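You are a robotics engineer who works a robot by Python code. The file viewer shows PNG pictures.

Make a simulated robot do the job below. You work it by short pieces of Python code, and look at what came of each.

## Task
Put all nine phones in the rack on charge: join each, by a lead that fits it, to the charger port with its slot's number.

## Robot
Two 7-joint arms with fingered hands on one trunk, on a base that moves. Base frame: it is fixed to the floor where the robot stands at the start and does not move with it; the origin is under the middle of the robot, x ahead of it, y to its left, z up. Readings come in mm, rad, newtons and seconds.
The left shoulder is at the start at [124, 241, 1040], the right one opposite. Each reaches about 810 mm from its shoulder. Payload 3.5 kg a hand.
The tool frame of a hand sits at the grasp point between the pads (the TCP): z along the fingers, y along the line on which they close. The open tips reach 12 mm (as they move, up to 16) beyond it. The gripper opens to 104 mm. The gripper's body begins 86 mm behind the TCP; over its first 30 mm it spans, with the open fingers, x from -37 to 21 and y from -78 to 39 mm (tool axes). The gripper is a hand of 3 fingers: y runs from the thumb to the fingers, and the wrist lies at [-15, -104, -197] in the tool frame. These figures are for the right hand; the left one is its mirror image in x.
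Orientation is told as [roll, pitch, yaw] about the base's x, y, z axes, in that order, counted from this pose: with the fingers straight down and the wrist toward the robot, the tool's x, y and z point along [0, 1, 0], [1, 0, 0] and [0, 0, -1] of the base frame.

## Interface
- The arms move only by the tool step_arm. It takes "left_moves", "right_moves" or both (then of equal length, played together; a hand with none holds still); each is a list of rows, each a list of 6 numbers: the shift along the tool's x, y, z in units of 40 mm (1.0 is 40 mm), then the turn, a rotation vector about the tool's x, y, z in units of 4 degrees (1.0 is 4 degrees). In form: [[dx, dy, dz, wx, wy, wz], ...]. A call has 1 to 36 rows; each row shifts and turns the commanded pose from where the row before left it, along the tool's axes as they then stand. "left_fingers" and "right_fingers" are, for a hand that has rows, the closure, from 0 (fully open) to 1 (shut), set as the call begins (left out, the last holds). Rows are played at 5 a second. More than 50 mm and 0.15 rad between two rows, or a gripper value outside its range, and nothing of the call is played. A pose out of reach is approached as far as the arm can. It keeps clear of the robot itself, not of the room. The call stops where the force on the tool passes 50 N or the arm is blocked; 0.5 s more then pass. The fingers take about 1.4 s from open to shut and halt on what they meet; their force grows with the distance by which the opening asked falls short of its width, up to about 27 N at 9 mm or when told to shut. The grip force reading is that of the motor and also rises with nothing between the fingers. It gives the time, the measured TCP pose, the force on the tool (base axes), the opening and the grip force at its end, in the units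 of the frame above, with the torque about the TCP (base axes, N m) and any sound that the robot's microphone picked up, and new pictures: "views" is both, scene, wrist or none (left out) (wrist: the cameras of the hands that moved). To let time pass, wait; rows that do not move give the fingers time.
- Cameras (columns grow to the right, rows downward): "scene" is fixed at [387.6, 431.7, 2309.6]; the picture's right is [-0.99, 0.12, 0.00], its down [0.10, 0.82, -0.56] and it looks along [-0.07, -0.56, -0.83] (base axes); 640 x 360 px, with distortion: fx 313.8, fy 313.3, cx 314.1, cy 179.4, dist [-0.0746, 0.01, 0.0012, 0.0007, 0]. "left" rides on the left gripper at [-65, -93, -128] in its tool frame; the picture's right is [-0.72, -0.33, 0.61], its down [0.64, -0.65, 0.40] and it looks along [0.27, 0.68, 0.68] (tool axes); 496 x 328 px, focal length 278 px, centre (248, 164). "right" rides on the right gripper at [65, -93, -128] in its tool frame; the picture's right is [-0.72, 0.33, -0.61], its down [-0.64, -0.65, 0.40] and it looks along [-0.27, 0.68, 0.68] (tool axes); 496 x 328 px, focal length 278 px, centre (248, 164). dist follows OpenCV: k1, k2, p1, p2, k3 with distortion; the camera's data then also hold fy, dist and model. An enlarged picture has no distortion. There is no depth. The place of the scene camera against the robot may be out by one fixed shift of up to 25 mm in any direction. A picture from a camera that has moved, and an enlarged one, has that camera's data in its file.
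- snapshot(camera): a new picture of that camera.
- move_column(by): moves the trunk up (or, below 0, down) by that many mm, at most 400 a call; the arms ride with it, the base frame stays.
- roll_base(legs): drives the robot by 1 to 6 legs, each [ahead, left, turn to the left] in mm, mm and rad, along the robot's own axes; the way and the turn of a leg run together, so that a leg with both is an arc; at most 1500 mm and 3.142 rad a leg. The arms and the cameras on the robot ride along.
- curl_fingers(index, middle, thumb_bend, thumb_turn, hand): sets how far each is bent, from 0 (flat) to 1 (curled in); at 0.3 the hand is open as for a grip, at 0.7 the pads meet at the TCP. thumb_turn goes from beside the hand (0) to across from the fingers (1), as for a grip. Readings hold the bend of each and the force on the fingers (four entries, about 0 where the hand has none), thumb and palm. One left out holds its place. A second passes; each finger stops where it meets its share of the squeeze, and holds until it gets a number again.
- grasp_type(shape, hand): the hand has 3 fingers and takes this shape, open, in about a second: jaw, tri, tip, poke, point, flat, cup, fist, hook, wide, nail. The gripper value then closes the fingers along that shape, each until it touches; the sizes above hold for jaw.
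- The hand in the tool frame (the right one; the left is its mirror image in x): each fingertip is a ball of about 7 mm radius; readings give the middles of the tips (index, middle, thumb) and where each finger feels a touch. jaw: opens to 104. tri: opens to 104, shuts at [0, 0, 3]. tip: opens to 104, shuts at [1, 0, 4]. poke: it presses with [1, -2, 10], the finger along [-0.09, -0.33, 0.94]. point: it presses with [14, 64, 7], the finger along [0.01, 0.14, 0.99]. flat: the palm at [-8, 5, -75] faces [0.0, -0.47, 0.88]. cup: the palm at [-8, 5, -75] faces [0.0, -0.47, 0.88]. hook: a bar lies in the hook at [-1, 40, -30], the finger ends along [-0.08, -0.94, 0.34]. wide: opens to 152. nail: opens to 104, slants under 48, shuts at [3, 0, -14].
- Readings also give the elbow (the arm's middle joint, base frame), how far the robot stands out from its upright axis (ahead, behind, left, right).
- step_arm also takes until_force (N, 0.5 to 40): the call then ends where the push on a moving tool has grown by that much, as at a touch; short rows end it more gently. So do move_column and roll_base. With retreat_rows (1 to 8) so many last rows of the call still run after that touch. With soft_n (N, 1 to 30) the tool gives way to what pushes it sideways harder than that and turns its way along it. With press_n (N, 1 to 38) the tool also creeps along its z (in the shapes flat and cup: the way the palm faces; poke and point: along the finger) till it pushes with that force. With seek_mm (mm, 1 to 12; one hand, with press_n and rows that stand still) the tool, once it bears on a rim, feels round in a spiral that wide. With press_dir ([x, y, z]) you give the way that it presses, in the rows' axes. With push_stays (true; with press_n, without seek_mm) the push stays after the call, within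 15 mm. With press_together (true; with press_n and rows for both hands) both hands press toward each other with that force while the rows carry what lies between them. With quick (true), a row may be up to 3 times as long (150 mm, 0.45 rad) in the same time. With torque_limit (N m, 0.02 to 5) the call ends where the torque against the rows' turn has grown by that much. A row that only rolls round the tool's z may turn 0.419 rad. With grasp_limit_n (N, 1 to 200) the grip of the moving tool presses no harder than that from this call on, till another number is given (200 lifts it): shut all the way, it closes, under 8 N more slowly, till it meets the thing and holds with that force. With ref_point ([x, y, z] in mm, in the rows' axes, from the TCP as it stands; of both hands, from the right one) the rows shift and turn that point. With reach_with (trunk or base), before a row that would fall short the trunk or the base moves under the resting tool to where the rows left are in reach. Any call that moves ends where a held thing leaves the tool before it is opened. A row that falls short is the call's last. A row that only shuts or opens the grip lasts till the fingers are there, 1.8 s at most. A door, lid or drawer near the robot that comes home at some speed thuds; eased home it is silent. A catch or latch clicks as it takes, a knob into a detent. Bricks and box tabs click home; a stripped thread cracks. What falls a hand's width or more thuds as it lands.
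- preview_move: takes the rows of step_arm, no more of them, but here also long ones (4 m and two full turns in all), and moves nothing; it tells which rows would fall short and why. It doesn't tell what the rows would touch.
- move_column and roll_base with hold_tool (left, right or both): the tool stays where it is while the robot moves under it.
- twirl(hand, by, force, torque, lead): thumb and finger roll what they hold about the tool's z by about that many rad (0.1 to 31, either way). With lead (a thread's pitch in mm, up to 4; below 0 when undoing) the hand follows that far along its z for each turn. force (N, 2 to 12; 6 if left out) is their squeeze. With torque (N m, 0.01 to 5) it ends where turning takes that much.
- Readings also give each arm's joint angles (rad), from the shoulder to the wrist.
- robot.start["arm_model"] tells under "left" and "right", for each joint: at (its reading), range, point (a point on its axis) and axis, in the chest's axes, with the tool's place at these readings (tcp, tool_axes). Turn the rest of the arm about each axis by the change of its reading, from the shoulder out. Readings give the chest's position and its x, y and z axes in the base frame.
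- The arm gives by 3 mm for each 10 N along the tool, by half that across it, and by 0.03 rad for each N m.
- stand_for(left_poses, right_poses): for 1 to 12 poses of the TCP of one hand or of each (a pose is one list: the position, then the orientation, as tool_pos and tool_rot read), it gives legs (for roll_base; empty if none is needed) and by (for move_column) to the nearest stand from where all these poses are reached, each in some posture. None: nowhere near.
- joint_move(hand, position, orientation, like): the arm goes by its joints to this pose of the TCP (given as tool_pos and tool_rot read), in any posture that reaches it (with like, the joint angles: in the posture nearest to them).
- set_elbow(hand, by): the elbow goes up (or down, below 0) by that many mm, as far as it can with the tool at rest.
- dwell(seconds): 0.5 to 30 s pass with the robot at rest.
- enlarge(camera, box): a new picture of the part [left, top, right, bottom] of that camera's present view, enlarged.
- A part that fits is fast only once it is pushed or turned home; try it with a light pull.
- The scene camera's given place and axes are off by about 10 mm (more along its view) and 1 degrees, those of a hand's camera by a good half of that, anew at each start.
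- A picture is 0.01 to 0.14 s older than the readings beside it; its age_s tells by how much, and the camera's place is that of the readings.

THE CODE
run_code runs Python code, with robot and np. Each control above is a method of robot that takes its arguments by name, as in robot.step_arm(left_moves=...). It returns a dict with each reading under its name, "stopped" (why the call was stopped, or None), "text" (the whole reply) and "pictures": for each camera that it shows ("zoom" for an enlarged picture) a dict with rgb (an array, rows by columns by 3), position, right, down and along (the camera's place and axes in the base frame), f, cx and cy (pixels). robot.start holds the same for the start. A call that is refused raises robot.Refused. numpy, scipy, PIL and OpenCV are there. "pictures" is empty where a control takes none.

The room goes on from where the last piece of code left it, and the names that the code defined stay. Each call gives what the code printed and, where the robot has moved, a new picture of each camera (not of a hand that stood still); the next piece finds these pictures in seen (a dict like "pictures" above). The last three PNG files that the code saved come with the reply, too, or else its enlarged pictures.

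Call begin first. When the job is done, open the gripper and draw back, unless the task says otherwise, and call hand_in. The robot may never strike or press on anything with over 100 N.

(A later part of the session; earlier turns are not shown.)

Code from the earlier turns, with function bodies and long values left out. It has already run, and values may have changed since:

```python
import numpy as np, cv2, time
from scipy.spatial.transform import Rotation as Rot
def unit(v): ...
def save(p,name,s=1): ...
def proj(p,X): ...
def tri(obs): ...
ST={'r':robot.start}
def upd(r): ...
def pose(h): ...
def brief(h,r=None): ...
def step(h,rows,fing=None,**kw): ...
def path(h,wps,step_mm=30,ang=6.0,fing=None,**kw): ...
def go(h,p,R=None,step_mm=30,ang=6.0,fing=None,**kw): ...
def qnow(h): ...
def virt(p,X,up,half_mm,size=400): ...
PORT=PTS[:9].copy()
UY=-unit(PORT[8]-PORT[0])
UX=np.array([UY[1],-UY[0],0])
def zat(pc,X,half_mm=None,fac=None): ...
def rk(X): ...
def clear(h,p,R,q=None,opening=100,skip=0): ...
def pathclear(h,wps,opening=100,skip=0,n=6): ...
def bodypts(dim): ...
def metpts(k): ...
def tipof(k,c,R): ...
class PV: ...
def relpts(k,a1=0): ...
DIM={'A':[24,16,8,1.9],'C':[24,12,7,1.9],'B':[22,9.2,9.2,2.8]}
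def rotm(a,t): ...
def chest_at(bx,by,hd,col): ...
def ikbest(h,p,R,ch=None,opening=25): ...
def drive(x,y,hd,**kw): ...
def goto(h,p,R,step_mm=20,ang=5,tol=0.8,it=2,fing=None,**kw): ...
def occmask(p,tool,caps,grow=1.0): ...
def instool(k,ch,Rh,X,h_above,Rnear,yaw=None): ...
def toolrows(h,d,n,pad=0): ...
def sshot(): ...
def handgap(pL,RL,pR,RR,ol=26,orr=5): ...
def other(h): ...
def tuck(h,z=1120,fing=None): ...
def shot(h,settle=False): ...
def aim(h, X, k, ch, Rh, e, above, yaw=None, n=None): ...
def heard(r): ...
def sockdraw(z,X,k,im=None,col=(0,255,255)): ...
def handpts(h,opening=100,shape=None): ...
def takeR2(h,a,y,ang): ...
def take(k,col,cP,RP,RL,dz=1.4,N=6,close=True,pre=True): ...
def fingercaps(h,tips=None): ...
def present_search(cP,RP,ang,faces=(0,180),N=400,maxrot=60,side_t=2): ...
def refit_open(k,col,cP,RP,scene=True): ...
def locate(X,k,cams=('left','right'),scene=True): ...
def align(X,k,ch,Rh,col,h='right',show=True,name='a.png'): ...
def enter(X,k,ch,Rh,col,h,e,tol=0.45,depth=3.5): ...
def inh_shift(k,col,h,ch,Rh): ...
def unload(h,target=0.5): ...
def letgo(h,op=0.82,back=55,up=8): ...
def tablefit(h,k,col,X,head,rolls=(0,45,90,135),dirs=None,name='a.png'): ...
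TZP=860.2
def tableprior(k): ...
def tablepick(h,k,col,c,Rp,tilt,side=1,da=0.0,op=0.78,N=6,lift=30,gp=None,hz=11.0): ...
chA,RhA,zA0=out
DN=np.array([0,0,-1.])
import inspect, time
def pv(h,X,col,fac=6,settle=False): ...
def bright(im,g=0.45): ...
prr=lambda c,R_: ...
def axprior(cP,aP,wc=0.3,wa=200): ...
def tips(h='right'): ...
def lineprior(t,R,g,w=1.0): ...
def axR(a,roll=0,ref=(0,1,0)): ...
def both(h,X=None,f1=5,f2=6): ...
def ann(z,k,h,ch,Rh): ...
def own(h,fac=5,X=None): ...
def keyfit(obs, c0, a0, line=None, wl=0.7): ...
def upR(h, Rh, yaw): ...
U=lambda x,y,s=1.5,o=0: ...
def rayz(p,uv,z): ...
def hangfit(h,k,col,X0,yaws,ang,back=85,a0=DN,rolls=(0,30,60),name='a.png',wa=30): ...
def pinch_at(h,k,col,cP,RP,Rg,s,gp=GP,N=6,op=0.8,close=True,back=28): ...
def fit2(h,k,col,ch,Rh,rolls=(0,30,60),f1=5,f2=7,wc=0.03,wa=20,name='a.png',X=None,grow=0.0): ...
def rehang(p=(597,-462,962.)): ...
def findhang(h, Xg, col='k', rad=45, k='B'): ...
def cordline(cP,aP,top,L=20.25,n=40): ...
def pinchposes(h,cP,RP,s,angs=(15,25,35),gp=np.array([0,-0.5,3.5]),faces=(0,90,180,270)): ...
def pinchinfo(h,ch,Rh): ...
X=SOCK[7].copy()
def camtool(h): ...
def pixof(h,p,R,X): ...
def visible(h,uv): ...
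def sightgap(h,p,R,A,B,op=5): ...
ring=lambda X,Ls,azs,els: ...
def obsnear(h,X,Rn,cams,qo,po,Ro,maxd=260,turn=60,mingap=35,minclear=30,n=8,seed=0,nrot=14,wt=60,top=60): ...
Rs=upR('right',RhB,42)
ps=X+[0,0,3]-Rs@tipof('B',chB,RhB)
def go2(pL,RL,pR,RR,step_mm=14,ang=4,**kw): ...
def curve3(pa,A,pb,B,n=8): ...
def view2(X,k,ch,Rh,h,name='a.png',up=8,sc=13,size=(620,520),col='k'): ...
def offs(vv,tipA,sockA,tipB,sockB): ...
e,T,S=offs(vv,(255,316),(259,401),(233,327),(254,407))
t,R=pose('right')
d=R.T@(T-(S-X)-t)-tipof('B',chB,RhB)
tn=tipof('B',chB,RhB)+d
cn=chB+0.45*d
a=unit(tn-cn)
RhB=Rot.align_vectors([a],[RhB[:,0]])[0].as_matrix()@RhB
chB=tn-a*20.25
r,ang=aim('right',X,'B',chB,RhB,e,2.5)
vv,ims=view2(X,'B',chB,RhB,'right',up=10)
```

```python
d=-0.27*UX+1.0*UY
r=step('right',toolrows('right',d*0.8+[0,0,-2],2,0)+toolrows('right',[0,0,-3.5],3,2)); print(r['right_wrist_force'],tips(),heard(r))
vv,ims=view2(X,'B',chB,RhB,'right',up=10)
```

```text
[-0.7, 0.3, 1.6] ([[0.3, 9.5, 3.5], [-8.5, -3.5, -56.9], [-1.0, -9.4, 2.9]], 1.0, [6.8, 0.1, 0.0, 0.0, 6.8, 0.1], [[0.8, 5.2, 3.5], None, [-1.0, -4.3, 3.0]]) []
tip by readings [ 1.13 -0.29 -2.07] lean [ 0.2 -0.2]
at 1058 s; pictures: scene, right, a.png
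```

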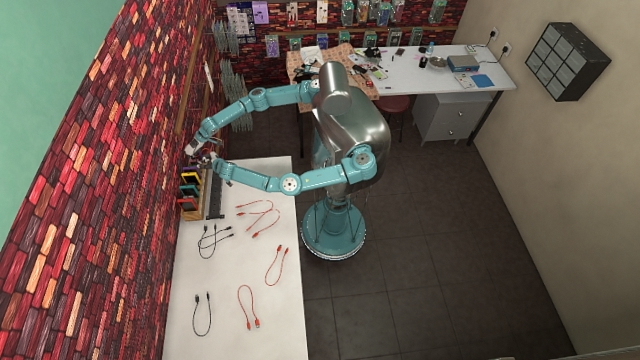

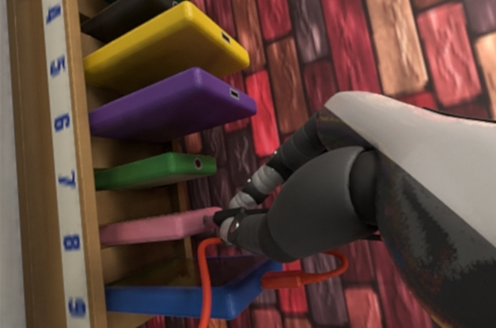

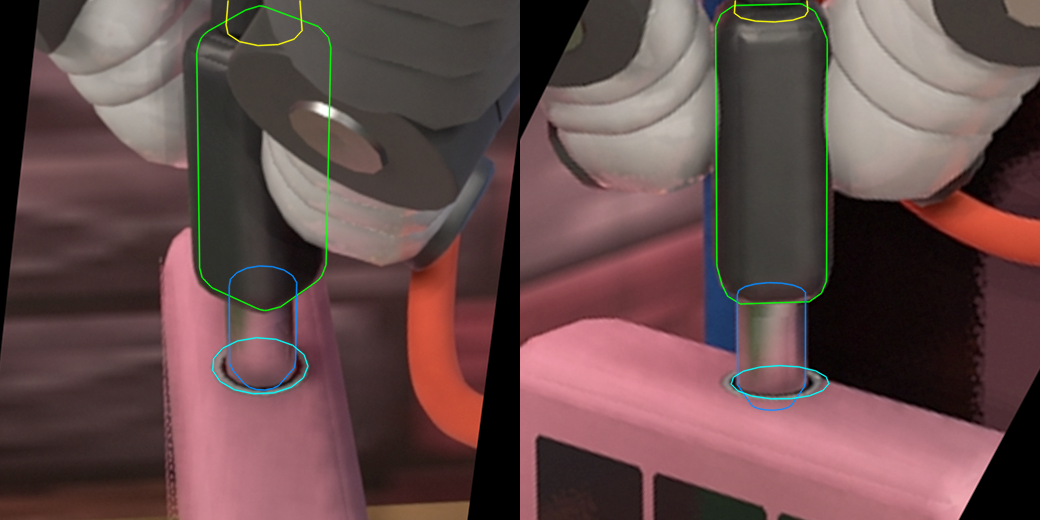

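```python
def push2(h,X,k,ch,Rh,steps,fmax=13,N=None,lat=True,shear=6.5):
    for dz in steps:
        F=np.array(ST['r'][h+'_wrist_force']); d=np.array([0,0,-dz],float)
        if lat: d[:2]=np.clip(0.3*F[:2]*(np.abs(F[:2])>1.0),-0.6,0.6)
        r=step(h,toolrows(h,d,2,0),**({} if N is None else dict(grasp_limit_n=N))); t,R=pose(h); F=np.array(r[h+'_wrist_force']); f=np.array(r[h+'_fingertips']); ff=r[h+'_finger forces']
        print('tip',np.round(rk(t+R@tipof(k,ch,Rh))-rk(X),1),'F',F,'ff',ff[0],ff[1],ff[4],f[0],f[2],r['stopped'],heard(r))
        if heard(r): return True
        if F[2]>fmax or r['stopped'] or (r[h+'_shape']=='tip' and abs(f[0,0]-f[2,0])>shear): break
    return False
ok=push2('right',X,'B',chB,RhB,[2,2,2,2],fmax=7.5,N=8)
vv,ims=view2(X,'B',chB,RhB,'right',up=10)
```

```text
tip [ 0.6 -0.9 -2.4] F [ 0.5 -1.6  3.4] ff 9.0 0.1 8.5 [0.3 9.5 3.5] [-2.1 -8.3  3. ] None []
tip [ 1.5  1.  -3.3] F [0.8 0.7 4.8] ff 9.1 0.0 9.0 [0.3 9.5 3.5] [-2.1 -8.3  3. ] None []
tip [ 0.1  0.4 -4.3] F [1.2 0.2 6.9] ff 9.4 0.0 9.0 [0.3 9.5 3.5] [-3.6 -8.2  2.4] None []
tip [ 0.3  0.2 -6.7] F [ 0.1 -0.2  8.1] ff 9.5 0.0 9.4 [0.3 9.5 3.5] [-3.6 -8.2  2.4] None []
tip by readings [ 0.37  0.53 -6.03] lean [-0.2 -0.3]
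at 1060 s; pictures: scene, right, a.png
```

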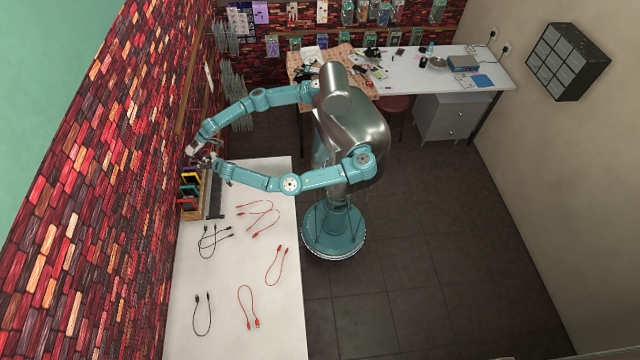

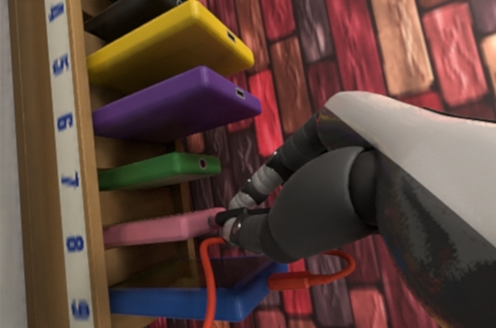

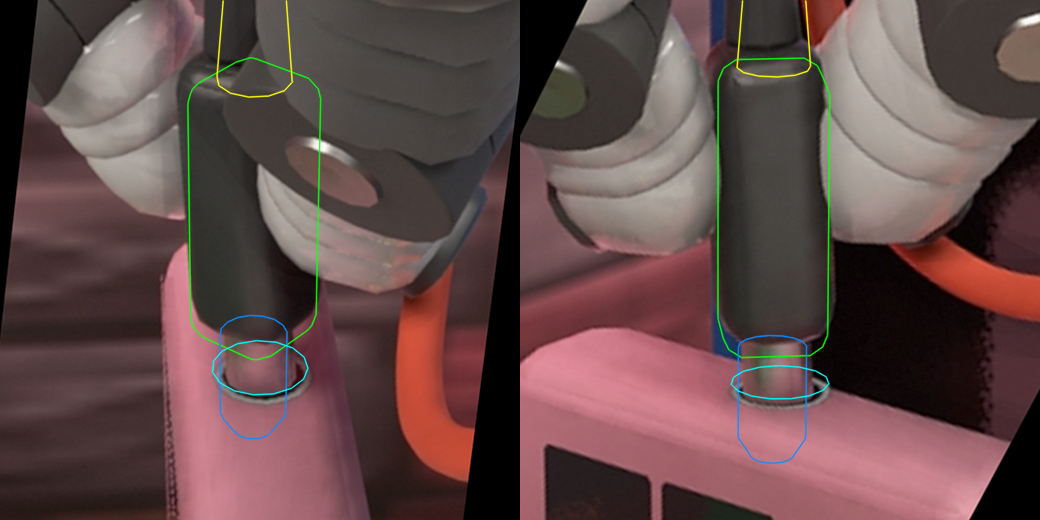

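```python
ok=push2('right',X,'B',chB,RhB,[2,2,1.5,1.5],fmax=13)
vv,ims=view2(X,'B',chB,RhB,'right',up=10)
```

```text
tip [ 1.2  1.3 -5.6] F [1.3 0.3 9. ] ff 9.5 0.0 9.6 [0.3 9.5 3.5] [-3.6 -8.2  2.4] None []
tip [ 2.2  1.1 -8.3] F [ 0.2 -0.3 10.7] ff 9.4 0.1 10.4 [0.3 9.5 3.5] [-4.  -7.7  2.8] None []
tip [ 3.2  0.1 -8.9] F [-0.4 -0.2 12.5] ff 9.8 0.0 10.6 [0.3 9.5 3.5] [-4.9 -6.3  2.2] None []
tip [ 2.7  0.5 -9.3] F [ 0.4  0.6 12.8] ff 9.8 0.0 10.5 [0.3 9.5 3.5] [-4.9 -6.3  2.2] None []
tip by readings [ 2.55  0.93 -8.68] lean [-0.5 -0.3]
at 1063 s; pictures: scene, right, left, a.png
```

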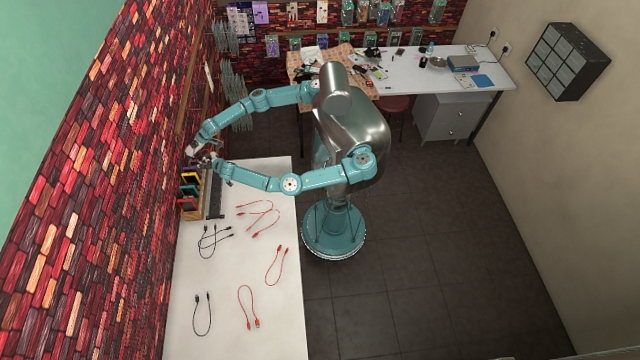

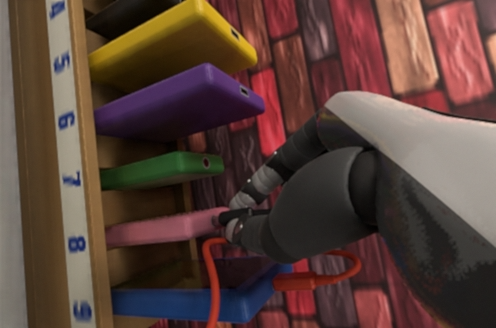

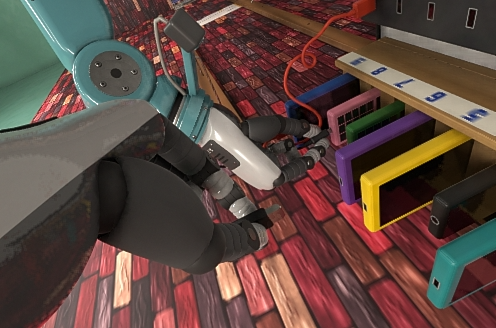

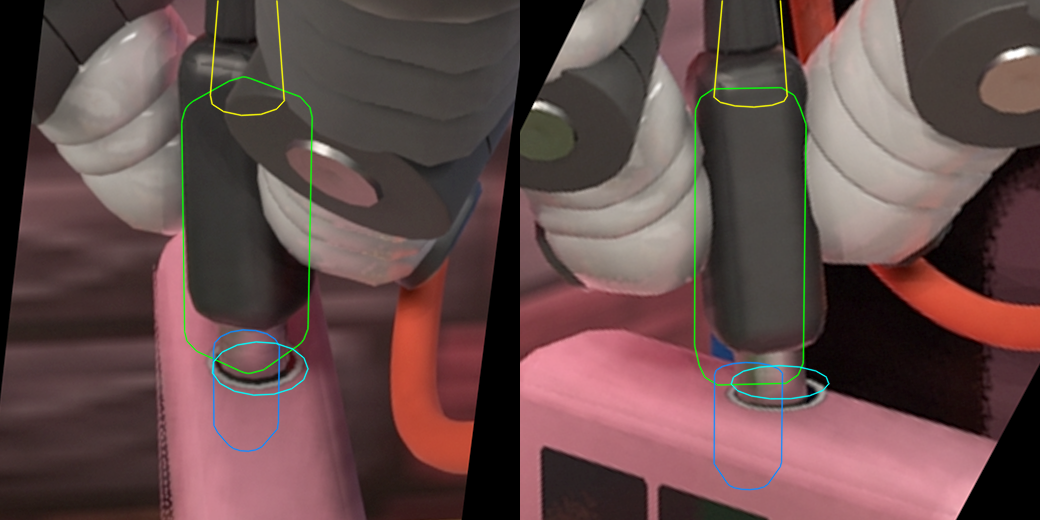

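```python
r=step('right',toolrows('right',-1.8*UX-0.6*UY,2,1)); print(r['right_wrist_force'],tips(),heard(r))
vv,ims=view2(X,'B',chB,RhB,'right',up=10)
```

```text
[1.4, -0.2, 8.0] ([[0.8, 8.5, 5.0], [-7.7, -2.3, -57.7], [-4.9, -6.3, 2.2]], 0.3, [10.1, 0.0, 0.1, 0.1, 9.5, 0.1], [[0.1, 5.1, 4.0], None, [-3.3, -3.0, 3.5]]) ['heard: snap']
tip by readings [ -0.81   1.58 -11.23] lean [-0.2 -0.3]
at 1064 s; pictures: scene, a.png
```

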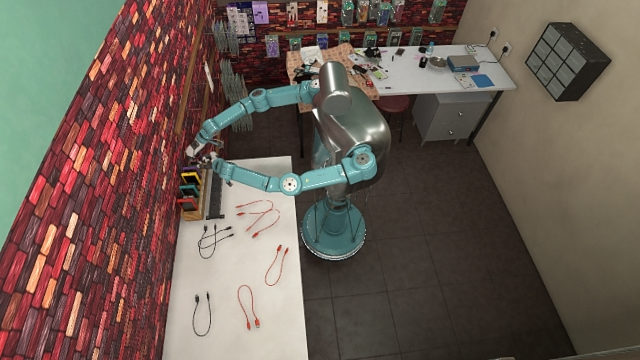

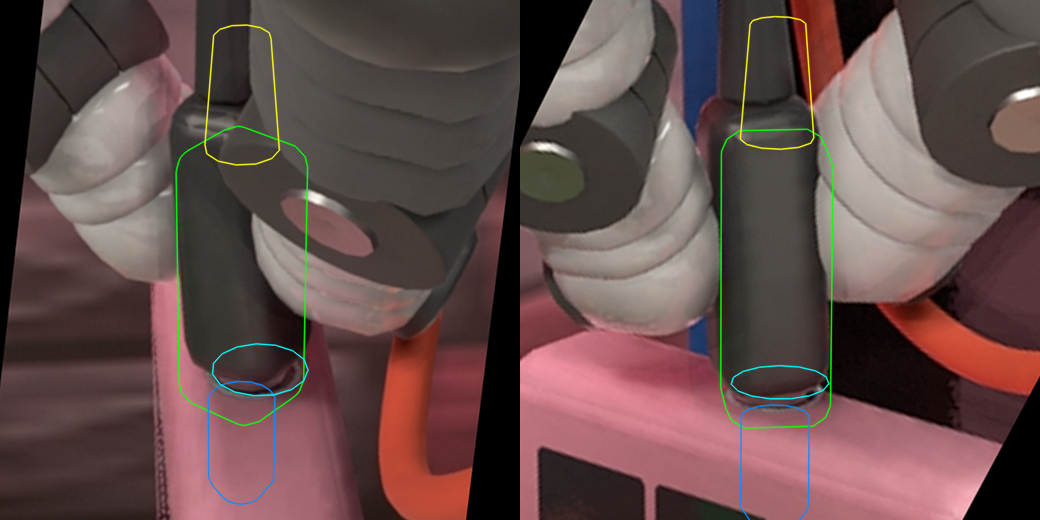

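```python
unload('right'); print(round(clear('right',*pose('right'),None,19),1))
r=step('right',[[0.0]*6]*4,0.82); print(tips(),r['right_wrist_force'])
pl=shot('left'); a=zat(pl,X+[0,0,80],fac=2)['rgb']; b=zat(sshot(),X+[-20,40,100],fac=6)['rgb'][:328]
save(np.hstack([bright(a,0.7),bright(b,0.7)]),'a.png',1.4)
```

```text
unload [0.7, 0.1, 3.3]
unload [-0.3, 0.0, 0.8]
2.4
([[-0.1, 16.5, 3.6], [-9.3, -3.8, -45.9], [-0.4, -18.5, 2.1]], 19.5, [0.1, 0.0, 0.0, 0.1, 0.0, 0.0], [[0.2, 6.1, 4.6], None, [-1.7, -3.9, 3.0]]) [-0.4, 0.2, 1.5]
at 1068 s; pictures: scene, right, a.png
```

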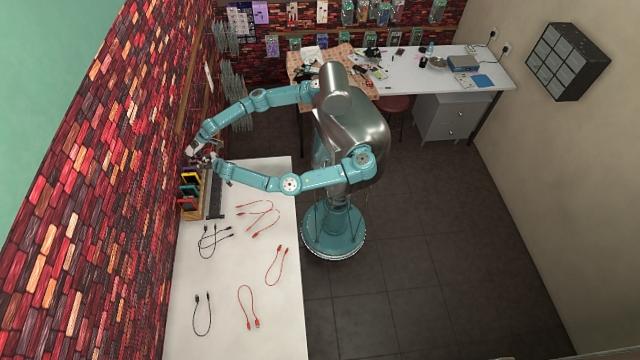

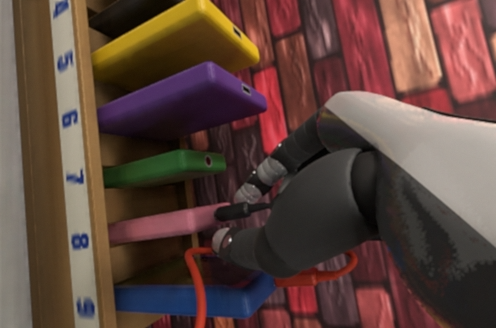

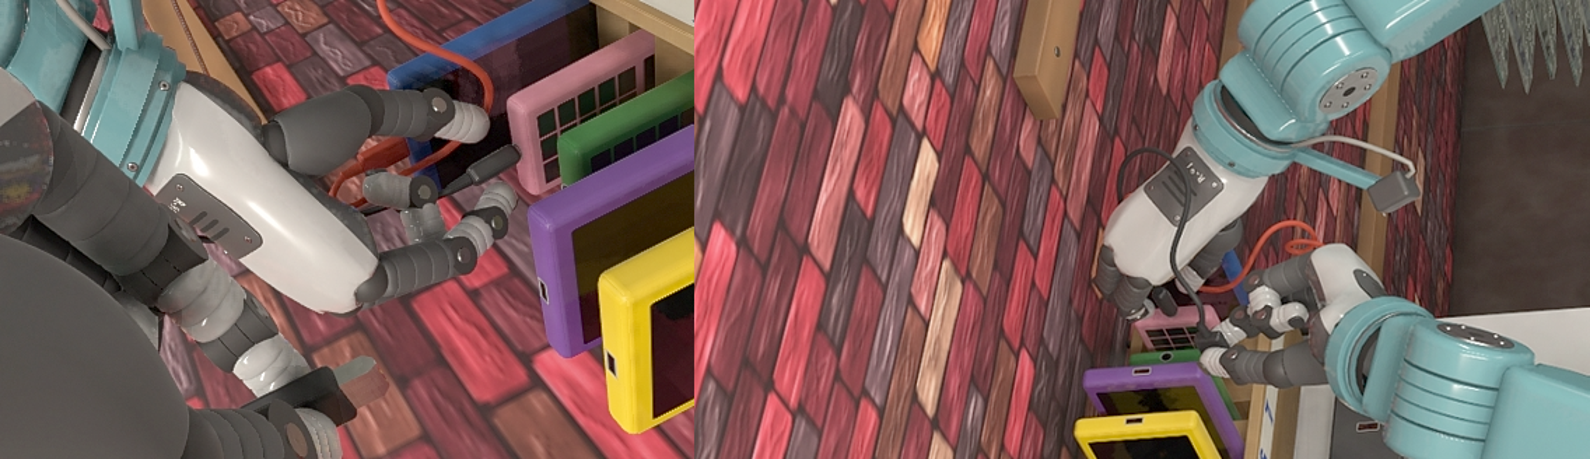

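```python
t,R=pose('right'); p1=t-R[:,2]*32+R[:,0]*8; p2=p1+[-60,0,12]; p3=p1+[-150,-60,20]
print(pathclear('right',[(p1,R),(p2,R),(p3,R)],19,skip=3)[:2],[round(handgap(*pose('left'),p,R,10,19)[0]) for p in (p1,p2,p3)])
r=path('right',[(p1,R),(p2,R)],6,until_force=3); print(r['stopped'],r['right_wrist_force'],tips('left'))
a=zat(shot('left'),X+[0,0,80],fac=2)['rgb']; b=zat(sshot(),X+[-40,40,100],fac=6)['rgb'][:328]
save(np.hstack([bright(a,0.7),bright(b,0.7)]),'a.png',1.4)
```

```text
(np.float64(1.3638736345473515e-05), np.float64(8.854595008480487)) [55, 33, 103]
None [-0.4, -0.5, -0.1] ([[-0.8, 7.3, 3.6], [9.0, -1.6, -58.8], [0.9, -11.0, 3.4]], 2.2, [5.8, 0.0, 0.1, 0.0, 5.8, 0.0], [[-0.9, 3.1, 3.9], None, [-1.4, -4.8, 3.5]])
at 1072 s; pictures: scene, right, a.png
```

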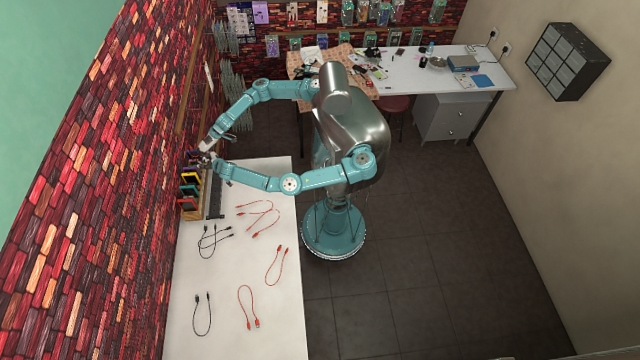

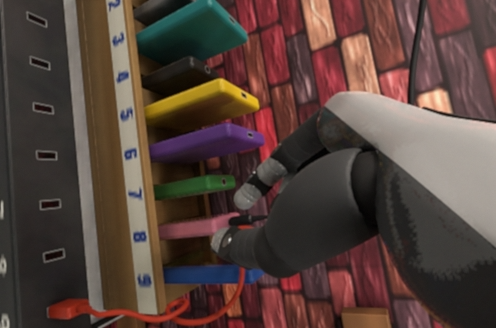

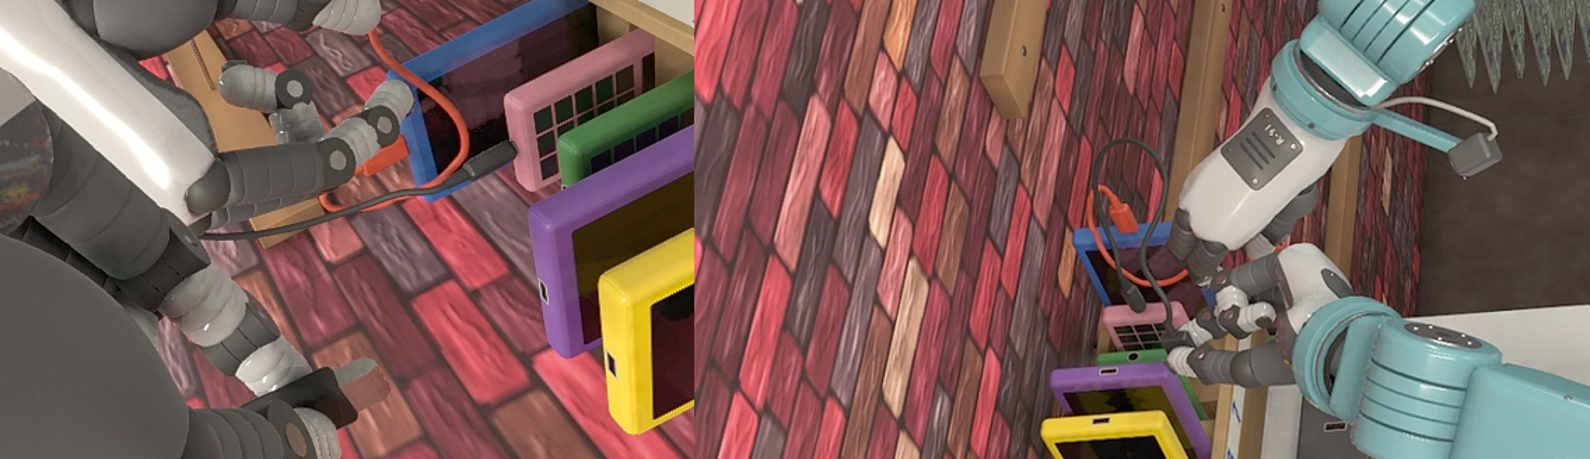

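```python
r=path('right',[(p3,R)],12,until_force=4); print(r['stopped'])
X=PORT[7].copy(); pI,RI=instool('A',chA,RhA,X,3,pose('left')[1])
for by,hd,col in [(-556,0.255,380),(-620,0.255,380),(-620,0,380),(-620,0,300),(-680,0,300)]:
    res=ikbest('left',pI,RI,chest_at(102,by,hd,col)); print(by,hd,col,None if res is None else (round(res[0],2),res[1].round(2)))
print(clear('left',pI-[0,0,12],RI,None,5))
```

```text
None
-556 0.255 380 None
-620 0.255 380 None
-620 0 380 (np.float64(0.45), array([ 1.3 ,  0.05, -1.87,  0.76, -0.1 ,  0.05,  0.43]))
-620 0 300 (np.float64(0.64), array([ 1.42,  0.24, -1.64,  1.19,  0.84, -0.28, -0.61]))
-680 0 300 (np.float64(0.8), array([ 1.49,  0.4 , -1.75,  1.3 ,  0.91, -0.19, -0.61]))
4.1736257316212
at 1077 s; pictures: scene, right
```

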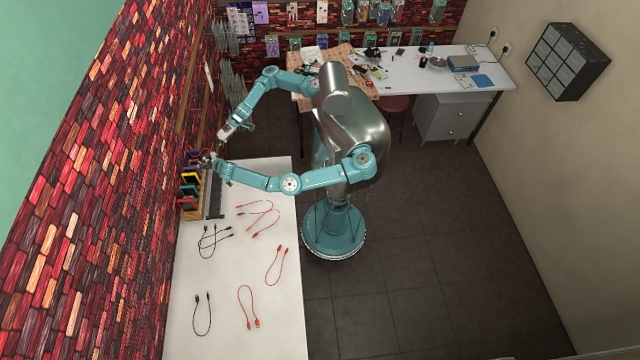

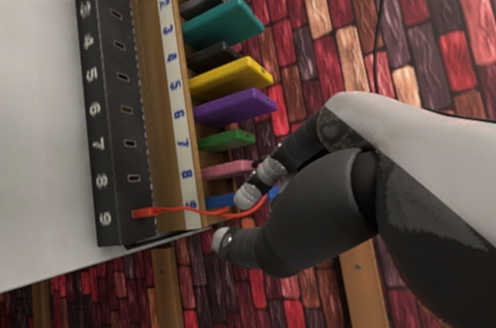

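```python
r=tuck('right',1160); brief('right')
r=go('left',np.array([735,-560,1060.]),RI,10); brief('left')
drive(102,-620,0,hold_tool='left'); brief('left')
r=upd(robot.move_column(by=-90,hold_tool='left')); print(r['stopped']); brief('left'); brief('right'); print(qnow('left'),qnow('right'),tips('left'))
COL=290
wps=[(pI+[-50,0,60],RI),(pI+[0,0,30],RI),(pI,RI)]; e,cl,qI=pathclear('left',wps,5); print(e,cl,qI)
```

```text
right t 1079.7 pos [ 565.9 -788.  1160.1] rpy [ 24.8 -14.8  29.7] F [-1.2 -0.3 -0.3] w 19.6 gf 0.1 stop None
left t 1082.2 pos [ 732.5 -560.8 1063. ] rpy [ 55.7   0.1 -95.5] F [-0.1  0.9  0.7] w 2.2 gf 5.8 stop None
base [102.9, -618.6, -0.0] None
left t 1086.5 pos [ 733.9 -558.8 1061.5] rpy [ 55.9  -0.1 -95.3] F [0.  0.1 0.5] w 2.2 gf 5.1 stop None
None
left t 1088.6 pos [ 733.5 -559.  1061.9] rpy [ 56.   -0.1 -95.4] F [ 0.4  0.2 -0.4] w 2.2 gf 6.0 stop None
right t 1088.6 pos [ 492.8 -958.6 1070.9] rpy [ 24.7 -14.9  15.4] F [-0.3  0.1  0.8] w 19.6 gf 0.0 stop None
[ 1.57  0.66 -1.41  1.71  1.13 -0.59 -0.8 ] [ 1.22  1.93 -1.14  2.22  2.26 -0.57 -0.2 ] ([[-0.8, 7.3, 3.6], [9.0, -1.6, -58.8], [0.9, -11.0, 3.4]], 2.2, [5.6, 0.0, 0.0, 0.1, 5.8, 0.0], [[-0.9, 2.5, 4.1], None, [-1.3, -4.8, 3.0]])
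7.003907904070196e-05 16.1736257316212 [ 1.37  0.25 -1.52  1.22  0.87 -0.36 -0.74]
at 1089 s; pictures: scene, right, left
```

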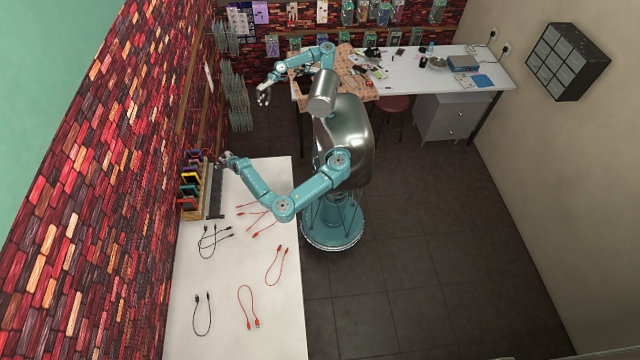

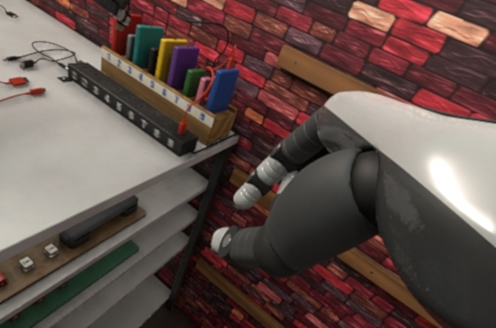

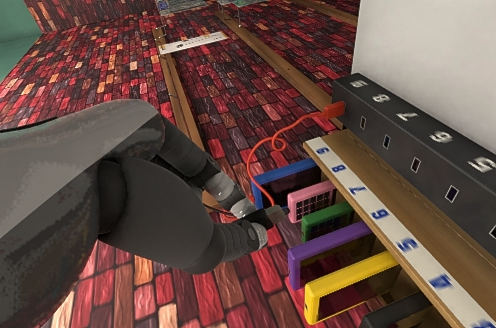

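```python
oo=obsnear('right',X,pose('right')[1],ring(X,(230,280),(-40,-52),(20,27)),qI,pI,RI,turn=70,mingap=40,maxd=400,top=100,n=4)
```

```text
0 score 2.48 [ 728. -773.  903.] [ 27. -18.  16.] cam [-173. -152.  117.] turn 4 sep 77 gap 64 57 cl 34 jm 1.05 pix [166. 130.] d 119
1 score 2.37 [ 734. -812.  870.] [ 21. -18.   5.] cam [-173. -152.   84.] turn 13 sep 77 gap 114 110 cl 50 jm 0.99 pix [96. 60.] d 156
2 score 2.34 [ 746. -779.  899.] [ 32. -16.  24.] cam [-138. -184.  117.] turn 12 sep 89 gap 72 65 cl 36 jm 0.97 pix [166. 130.] d 119
3 score 2.33 [ 778. -820.  887.] [ 12. -23.  23.] cam [-138. -184.   84.] turn 15 sep 89 gap 116 111 cl 31 jm 1.09 pix [96. 60.] d 156
218 {'turn': 160, 'gap': 20, 'clear': 122}
at 1089 s; pictures: none, as the robot has not moved
```

```python
pO,RO=oo[2]; pO=pO+[-12,-18,8]
wps=[(pO+[-60,-60,70],RO),(pO,RO)]; print(pathclear('right',wps,19)[:2]); r=path('right',wps,20); brief('right')
pT=pI+[-62,12,8]; wps=[(pT+[0,20,50],RI),(pT,RI)]; print(pathclear('left',wps,5)[:2],handgap(pT,RI,pO,RO,5,19)[0])
r=path('left',wps,9,until_force=4); brief('left'); print(tips('left'))
chA,RhA,im=fit2('left','A','k',chA,RhA,rolls=(0,),wc=0.1,wa=50,f1=5,f2=6); pinchinfo('left',chA,RhA)
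```

```text
(np.float64(0.006967307188287817), np.float64(30.553060237221317))
right t 1092.7 pos [ 734.1 -798.6  905.5] rpy [ 31.6 -15.4  23.6] F [ 0.4 -0.3  0.7] w 19.6 gf 0.1 stop None
(np.float64(1.1342541989147072e-06), np.float64(42.26023015626677)) 113.36541756106342
left t 1099.8 pos [ 711.  -649.7  930. ] rpy [ 56.   -0.1 -95.5] F [1.1 0.4 0. ] w 2.2 gf 6.4 stop None
([[-0.8, 7.3, 3.6], [9.0, -1.6, -58.8], [0.9, -11.0, 3.4]], 2.2, [5.7, 0.1, 0.0, 0.0, 5.7, 0.0], [[-1.6, 3.5, 4.1], None, [-0.4, -5.6, 3.2]])
-309.1 in hand [15.06  6.3   7.8 ] axis [ 0.01 -0.73 -0.69] thick [ 0.31 -0.65  0.69] [-0.02  0.31  0.37  0.12]
pinch centre in plug frame [  8.7 -15.1  -2.4] pinch line [-0.73  0.13 -0.67]
at 1100 s; pictures: scene, right, left, a.png
```

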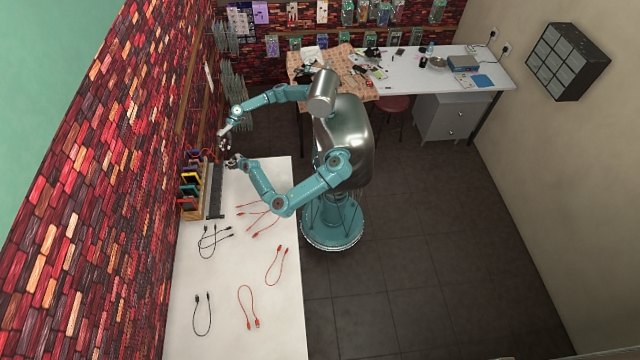

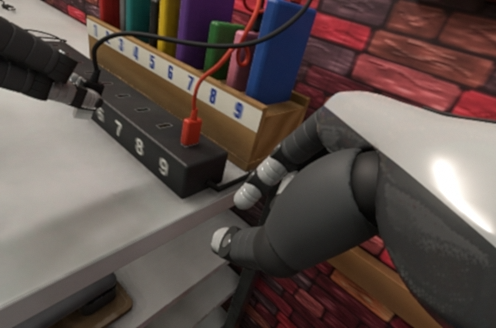

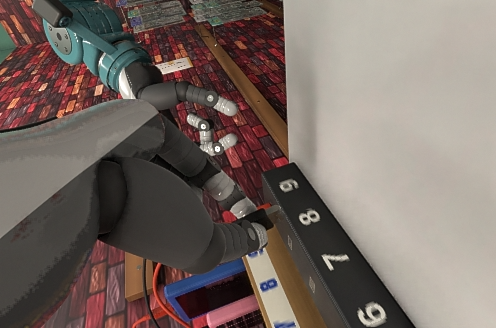

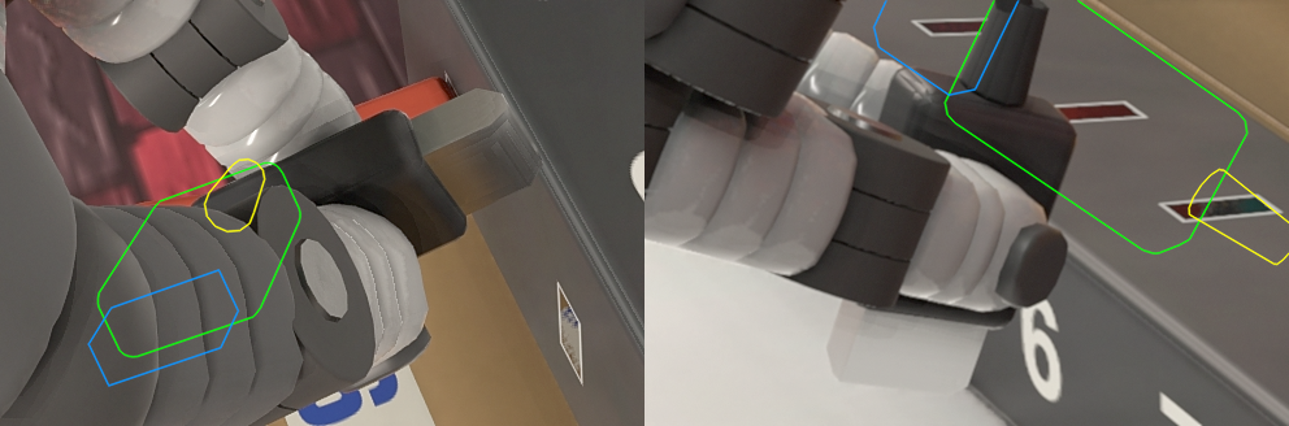

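```python
chA=np.array([0.38,0,5.73]); RhA=Rot.from_matrix(np.array([[-0.83,-0.56,-0.04],[0,0.07,-1.],[0.56,-0.82,-0.06]])).as_matrix()
def grid(im,st=100):
    im=np.ascontiguousarray(im).copy()
    for x in range(0,im.shape[1],st):
        for y in range(0,im.shape[0],st): cv2.drawMarker(im,(x,y),(255,255,0),cv2.MARKER_CROSS,7,1)
    return im
def upviews(h,M,sc=13,size=700,f1=4.5,f2=6):
    pr=shot(h); zs=[zat(pr,M,fac=f1),zat(shot(other(h)),M,fac=f2)]; vs=[virt(z,M,[0,0,1],size/2/sc,size) for z in zs]
    for v in vs: v['tool']=pr['tool']
    return vs
def drawv(vs,k,c,Rp,X=None,g=0.65,name='a.png'):
    ims=[]
    for v in vs:
        v2=dict(v); v2['rgb']=bright(v['rgb'],g); im=PV(v2,'k').draw(k,c,Rp,(0,0))
        if X is not None: im=sockdraw(v,X,k,im)
        ims.append(grid(im))
    save(np.hstack(ims),name)
t,R=pose('left'); vv=upviews('left',t+R@chA); drawv(vv,'A',t+R@chA,R@RhA)
```

```text
at 1100 s; pictures: a.png
```

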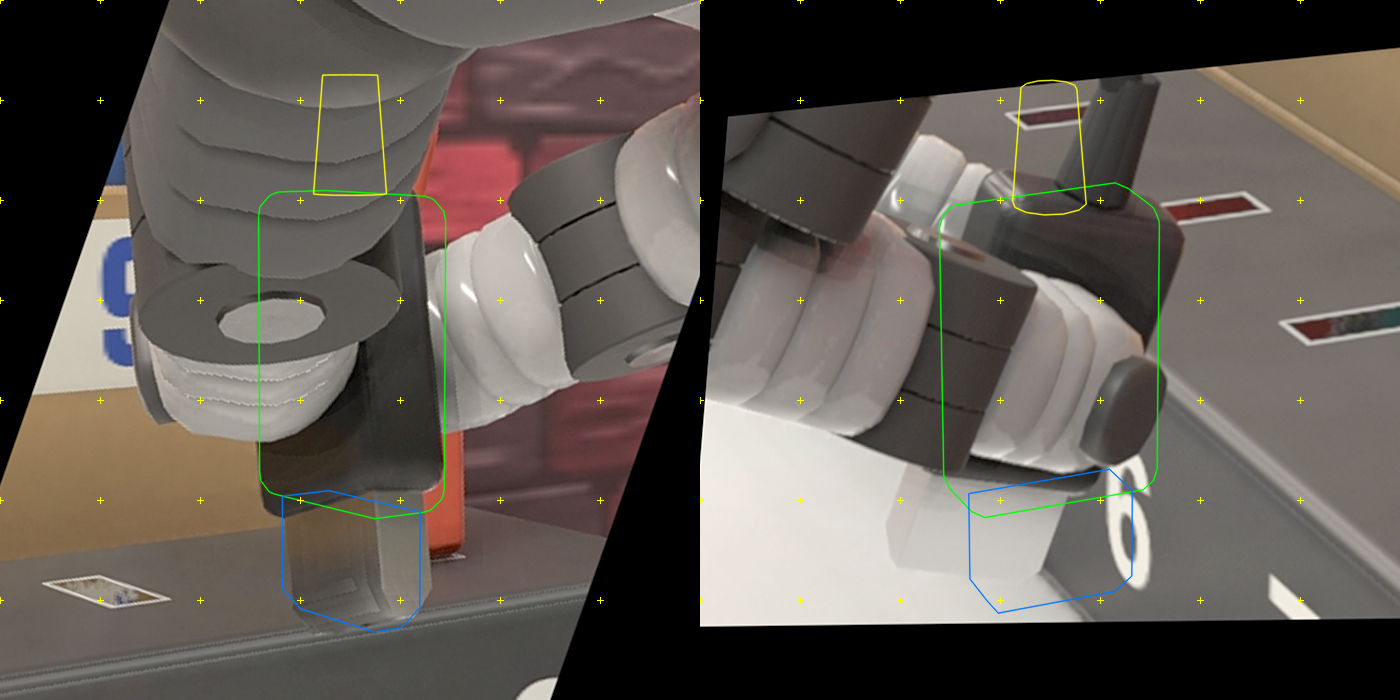

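```python
from scipy.optimize import minimize
from scipy.ndimage import map_coordinates
class EV:
    def __init__(s,z,tool=None,h=None,g=0.6,grow=0.3):
        s.p=z; im=(np.asarray(z['rgb'])/255.)**g; s.valid=cv2.erode((np.asarray(z['rgb']).max(2)>0).astype(np.uint8),np.ones((7,7),np.uint8))>0
        if tool is not None: s.valid&=~(np.asarray(occmask(z,tool,fingercaps(h),grow))>0)
        s.im=im.astype(np.float32); s.lv={}
    def grad(s,sig):
        if sig not in s.lv:
            b=cv2.GaussianBlur(s.im,(0,0),sig); gx=cv2.Sobel(b,cv2.CV_32F,1,0,ksize=3)/8*sig*2.5; gy=cv2.Sobel(b,cv2.CV_32F,0,1,ksize=3)/8*sig*2.5
            s.lv[sig]=(gx*s.valid[...,None],gy*s.valid[...,None])
        return s.lv[sig]
def hullsamples(uv,st=3.0):
    H=cv2.convexHull(uv.astype(np.float32))[:,0].astype(float); A=H; B=np.roll(H,-1,0); L=np.linalg.norm(B-A,axis=1); cum=np.r_[0,np.cumsum(L)]
    s=np.arange(0,cum[-1],st); i=np.minimum(np.searchsorted(cum,s,side='right')-1,len(L)-1); f=((s-cum[i])/np.maximum(L[i],1e-6))[:,None]; d=(B-A)[i]/np.maximum(L[i],1e-6)[:,None]
    return A[i]+f*(B-A)[i],np.c_[d[:,1],-d[:,0]],H
def inpoly(P,H,m=1.0):
    A=H; B=np.roll(H,-1,0); d=B-A; d/=np.maximum(np.linalg.norm(d,axis=1),1e-6)[:,None]; cr=d[None,:,0]*(P[:,None,1]-A[None,:,1])-d[None,:,1]*(P[:,None,0]-A[None,:,0])
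    return (cr>-m).all(1)|(cr<m).all(1)
def escore(v,parts,c,R,sig,off=(0,0),cap=0.10):
    z=v.p; c=c+z['right']*off[0]+z['down']*off[1]; gx,gy=v.grad(sig); S=[hullsamples(proj(z,c+P@R.T)) for P in parts]; pxmm=z['f']/np.linalg.norm(c-z['position']); tot=0
    for j,(P,n,H) in enumerate(S):
        if j>0: m=~inpoly(P,S[0][2],2.0); P=P[m]; n=n[m]
        if j==1:
            ax=unit(proj(z,c+R[:,0]*5)-proj(z,c)); m=np.abs(n@ax)<0.5; P=P[m]; n=n[m]
        if len(P)==0: continue
        x=np.clip(P[:,0]-0.5,0,gx.shape[1]-1.01); y=np.clip(P[:,1]-0.5,0,gx.shape[0]-1.01); x0=x.astype(int); y0=y.astype(int); fx=(x-x0)[:,None]; fy=(y-y0)[:,None]
        bl=lambda G:(G[y0,x0]*(1-fx)+G[y0,x0+1]*fx)*(1-fy)+(G[y0+1,x0]*(1-fx)+G[y0+1,x0+1]*fx)*fy
        Gx,Gy=bl(gx),bl(gy); gn=np.linalg.norm(Gx*n[:,:1]+Gy*n[:,1:],axis=1)/1.73; gt=np.linalg.norm(-Gx*n[:,1:]+Gy*n[:,:1],axis=1)/1.73; g=np.maximum(gn-gt,0)
        tot+=(g/(g+cap)).sum()*3.0/pxmm*(1.5 if j==2 else 1)
    return tot
def edgefit(k,evs,c0,R0,prior=None,sigs=(1.0,0.5,0.22),offw=1.5):
    parts=[bodypts(DIM[k]),relpts(k),metpts(k)]; nv=len(evs); x=np.zeros(6+2*nv)
    def unp(x): return c0+x[:3],R0@Rot.from_rotvec(x[3:6]/15).as_matrix(),x[6:].reshape(nv,2)
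    for sm in sigs:
        sg=[round(float(max(0.8,sm*v.p['f']/np.linalg.norm(c0-v.p['position']))),1) for v in evs]
        def f(x):
            c,R,off=unp(x); return -sum(escore(v,parts,c,R,s_,o) for v,s_,o in zip(evs,sg,off))+offw*np.sum(off**2)+(0 if prior is None else prior(c,R))
        res=minimize(f,x,method='Nelder-Mead',options=dict(initial_simplex=np.vstack([x,x+np.eye(len(x))*sm*1.0]),xatol=0.03,fatol=0.03,maxfev=500)); x=res.x
    return (res.fun,)+unp(x)
def pinchprior(k,t,R,g,y,ws=0.15,wn=3.0,wy=60):
    G=t+R@g; Y=R@y
    def f(c,Rp):
        d=Rp.T@(G-c); return wn*d[2]**2*0.3+ws*(d[1]**2+0.3*d[0]**2)+wy*(1-(Rp[:,2]@Y)**2)
    return f
evs=[EV(v,v['tool'],'left') for v in vv]; t,R=vv[0]['tool']; f=np.array(ST['r']['left_fingertips']); g=np.array([-0.8,-1.2,3.6]); out=[]; t0=time.time()
for da in (-25,-17,-9,9,17,25):
    Q=rotm([0,1,0],np.radians(da)); res=edgefit('A',evs,t+R@(g+Q@(chA-g)),R@Q@RhA,pinchprior('A',t,R,g,np.array([0,1.,0]))); out.append(res); print(da,round(res[0],1),R.T@(res[1]-t),R.T@res[2][:,0],res[3].ravel())
s,c,Rp,off=min(out,key=lambda a:a[0]); drawv(vv,'A',c,Rp); print(time.time()-t0)
```

```text
-25 -32.4 [-1.28 -1.07  4.96] [-0.98  0.05  0.21] [ 0.13 -0.3   0.2   0.76]
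-17 -32.6 [-1.41 -0.83  5.17] [-0.98  0.03  0.22] [-0.03 -0.43 -0.02  0.57]
-9 -41.9 [-0.58 -0.84  7.17] [-0.92  0.01  0.38] [-0.19 -0.2   0.43  0.96]
9 -29.6 [-1.16 -0.69  7.45] [-0.84  0.08  0.53] [ 0.05  0.11  0.58 -0.58]
17 -13.3 [ 0.22 -0.45  5.24] [-0.65 -0.05  0.76] [0.32 0.11 0.47 0.14]
25 -15.5 [ 1.55 -0.02  5.68] [-0.46  0.08  0.88] [ 0.4   0.14  0.56 -0.64]
15.997440099716187
at 1100 s; pictures: a.png
```

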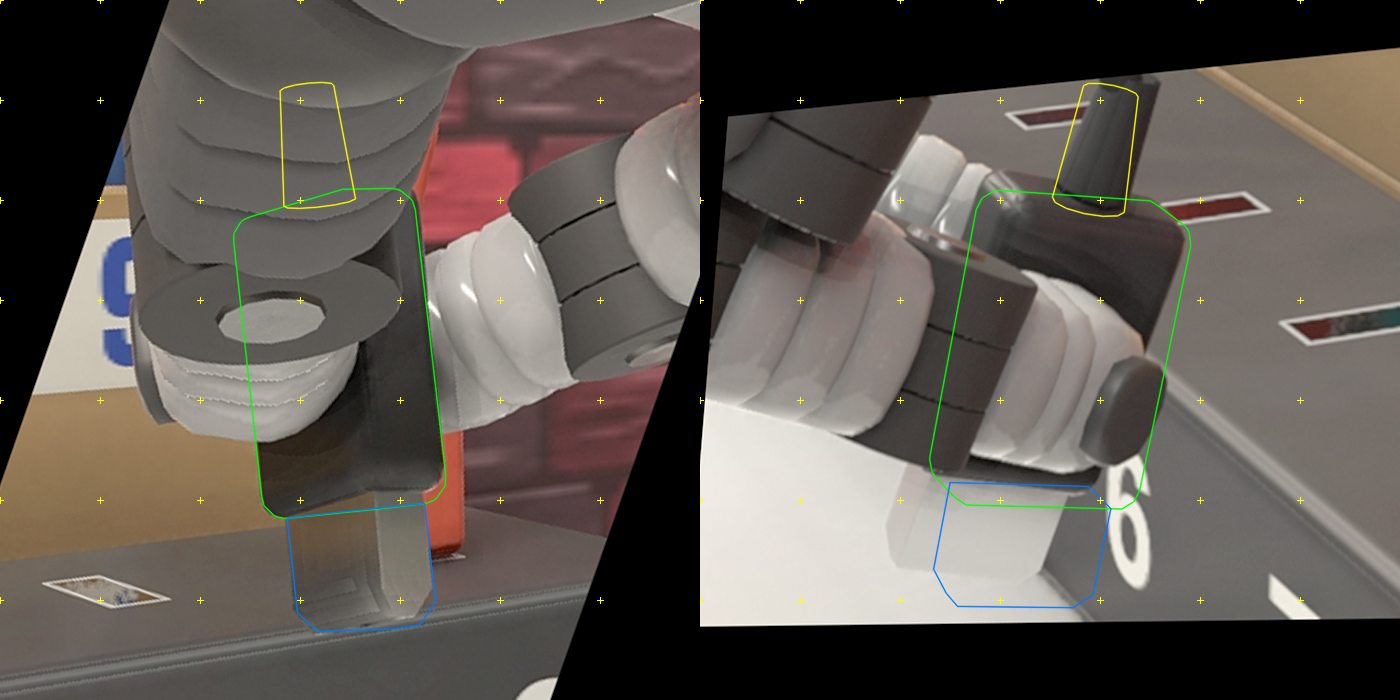

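```python
def kfit(k,h,vv,obs,ydir=(0,1,0),g=None,X=None,sigs=(0.4,0.22)):
    t,R=vv[0]['tool']; g=np.array([0,-1,3.6]) if g is None else np.array(g); 
    ob=[(vv[i],(u-(700 if i else 0) if u>=700 and i else u,v),s) for i,u,v,s in obs]
    c,a=keyfit(ob,t+R@g,DN,t+R@g,0.15); Y=R@np.array(ydir,float)
    th=unit(Y-a*(Y@a)); Rp=np.array([a,np.cross(th,a),th]).T
    evs=[EV(v,v['tool'],h) for v in vv]; s,c2,R2,off=edgefit(k,evs,c,Rp,lambda c_,R_: 0.4*np.sum((c_-c)**2)+200*np.sum((R_[:,0]-a)**2)+40*(1-(R_[:,2]@th)**2),sigs=sigs)
    print('key',R.T@(c-t),R.T@a,'edge',round(s,1),R.T@(c2-t),R.T@R2[:,0],'thick',R.T@R2[:,2],off.ravel()); drawv(vv,k,c2,R2,X); return R.T@(c2-t),R.T@R2
chA,RhA=kfit('A','left',vv,[(0,362,620,21),(0,351,503,12),(1,963,553,21),(1,1094,193,-12),(1,1130,80,-21)]); pinchinfo('left',chA,RhA)
```

```text
key res [-0.8 -1.3 -0.7 -1.7 -0.7  2.8 -0.3 -0.2  0.1  0.7]
key [ 0.06 -1.78  5.51] [-0.96 -0.09  0.28] edge -53.7 [-0.22 -2.09  5.53] [-0.96 -0.09  0.27] thick [-0.07  0.99  0.07] [0.58 0.51 0.   0.13]
pinch centre in plug frame [-0.8 -1.9  0.1] pinch line [ 0.   -0.07  1.  ]
at 1100 s; pictures: a.png
```

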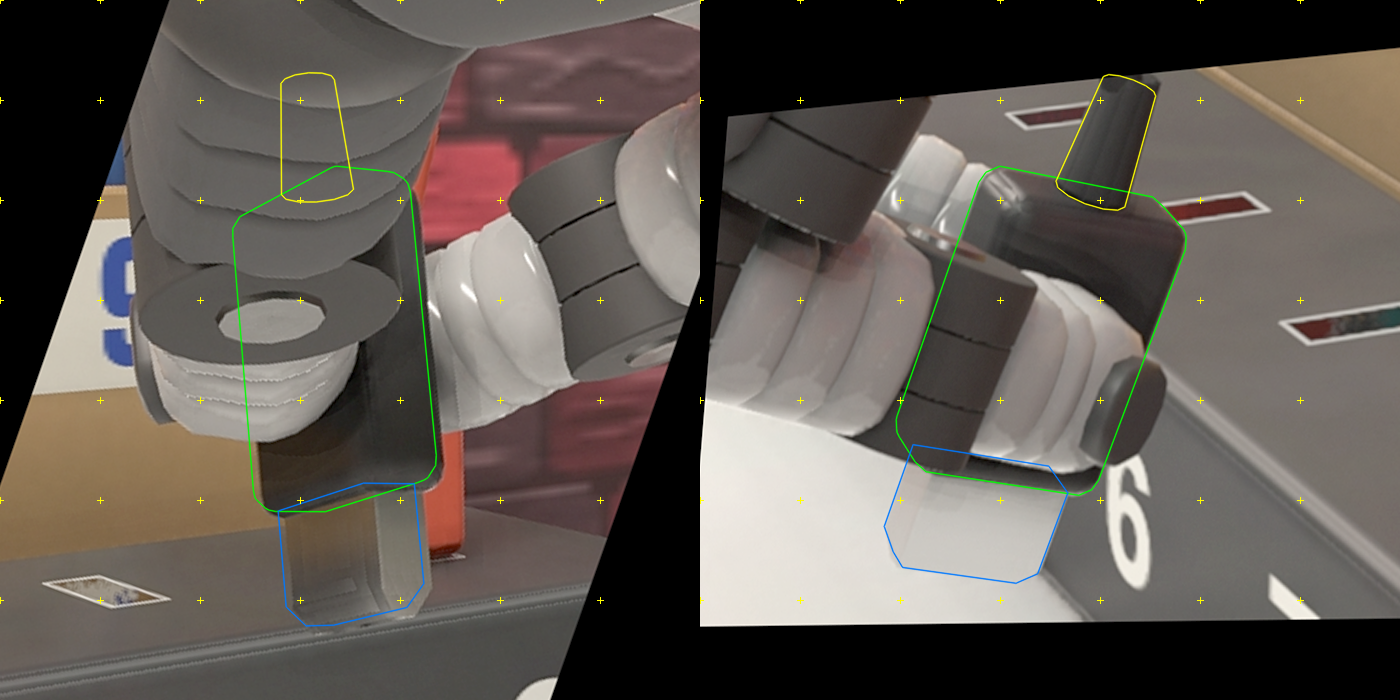

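```python
def lowest(h,k,ch,Rh):
    t,R=pose(h); P=t+(ch+metpts(k)@Rh.T)@R.T; return P[P[:,2].argmin()]
t,R=pose('left'); dz=lowest('left','A',chA,RhA)[2]-TZP; print(dz,clear('left',t-[0,0,dz+2],R,None,5))
r=goto('left',t-[0,0,dz-3],R,7,it=1)
for i in range(6):
    r=step('left',toolrows('left',[0,0,-1.8],1,1)); print(r['left_wrist_force'],lowest('left','A',chA,RhA)[2]-TZP)
    if r['left_wrist_force'][2]>2.5: break
r=step('left',toolrows('left',-7*UX+[0,0,-0.6],5,1)); print(r['left_wrist_force'],tips('left'))
r=step('left',toolrows('left',[0,0,25],5,1),grasp_limit_n=8); print(tips('left'))
t,R=pose('left'); g=np.array([-0.3,-1.8,3.6]); Q=rotm([0,1,0],np.radians(17)); chA,RhA=g+Q@(chA-g),Q@RhA
vv=upviews('left',t+R@chA,f2=5); drawv(vv,'A',t+R@chA,R@RhA)
```

```text
44.99272018854572 13.01423589581566
[0.1, 0.8, 0.4] 0.8876405849209732
[0.8, 0.4, 1.9] -0.012655503264454637
[-0.3, 0.8, 3.7] -0.6103738287083615
[0.0, -0.8, 2.9] ([[-0.3, 7.1, 4.7], [9.0, -1.6, -58.8], [0.9, -11.0, 3.4]], 4.0, [6.3, 0.0, 0.0, 0.1, 6.4, 0.1], [[-1.3, 3.5, 3.3], None, [-0.1, -4.8, 3.0]])
([[-2.2, 6.3, 3.9], [9.0, -1.6, -58.8], [-1.8, -10.8, 3.3]], 3.9, [7.7, 0.0, 0.0, 0.0, 7.7, 0.1], [[-2.1, 3.9, 4.0], None, [-2.0, -5.0, 3.2]])
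at 1107 s; pictures: scene, left, a.png
```

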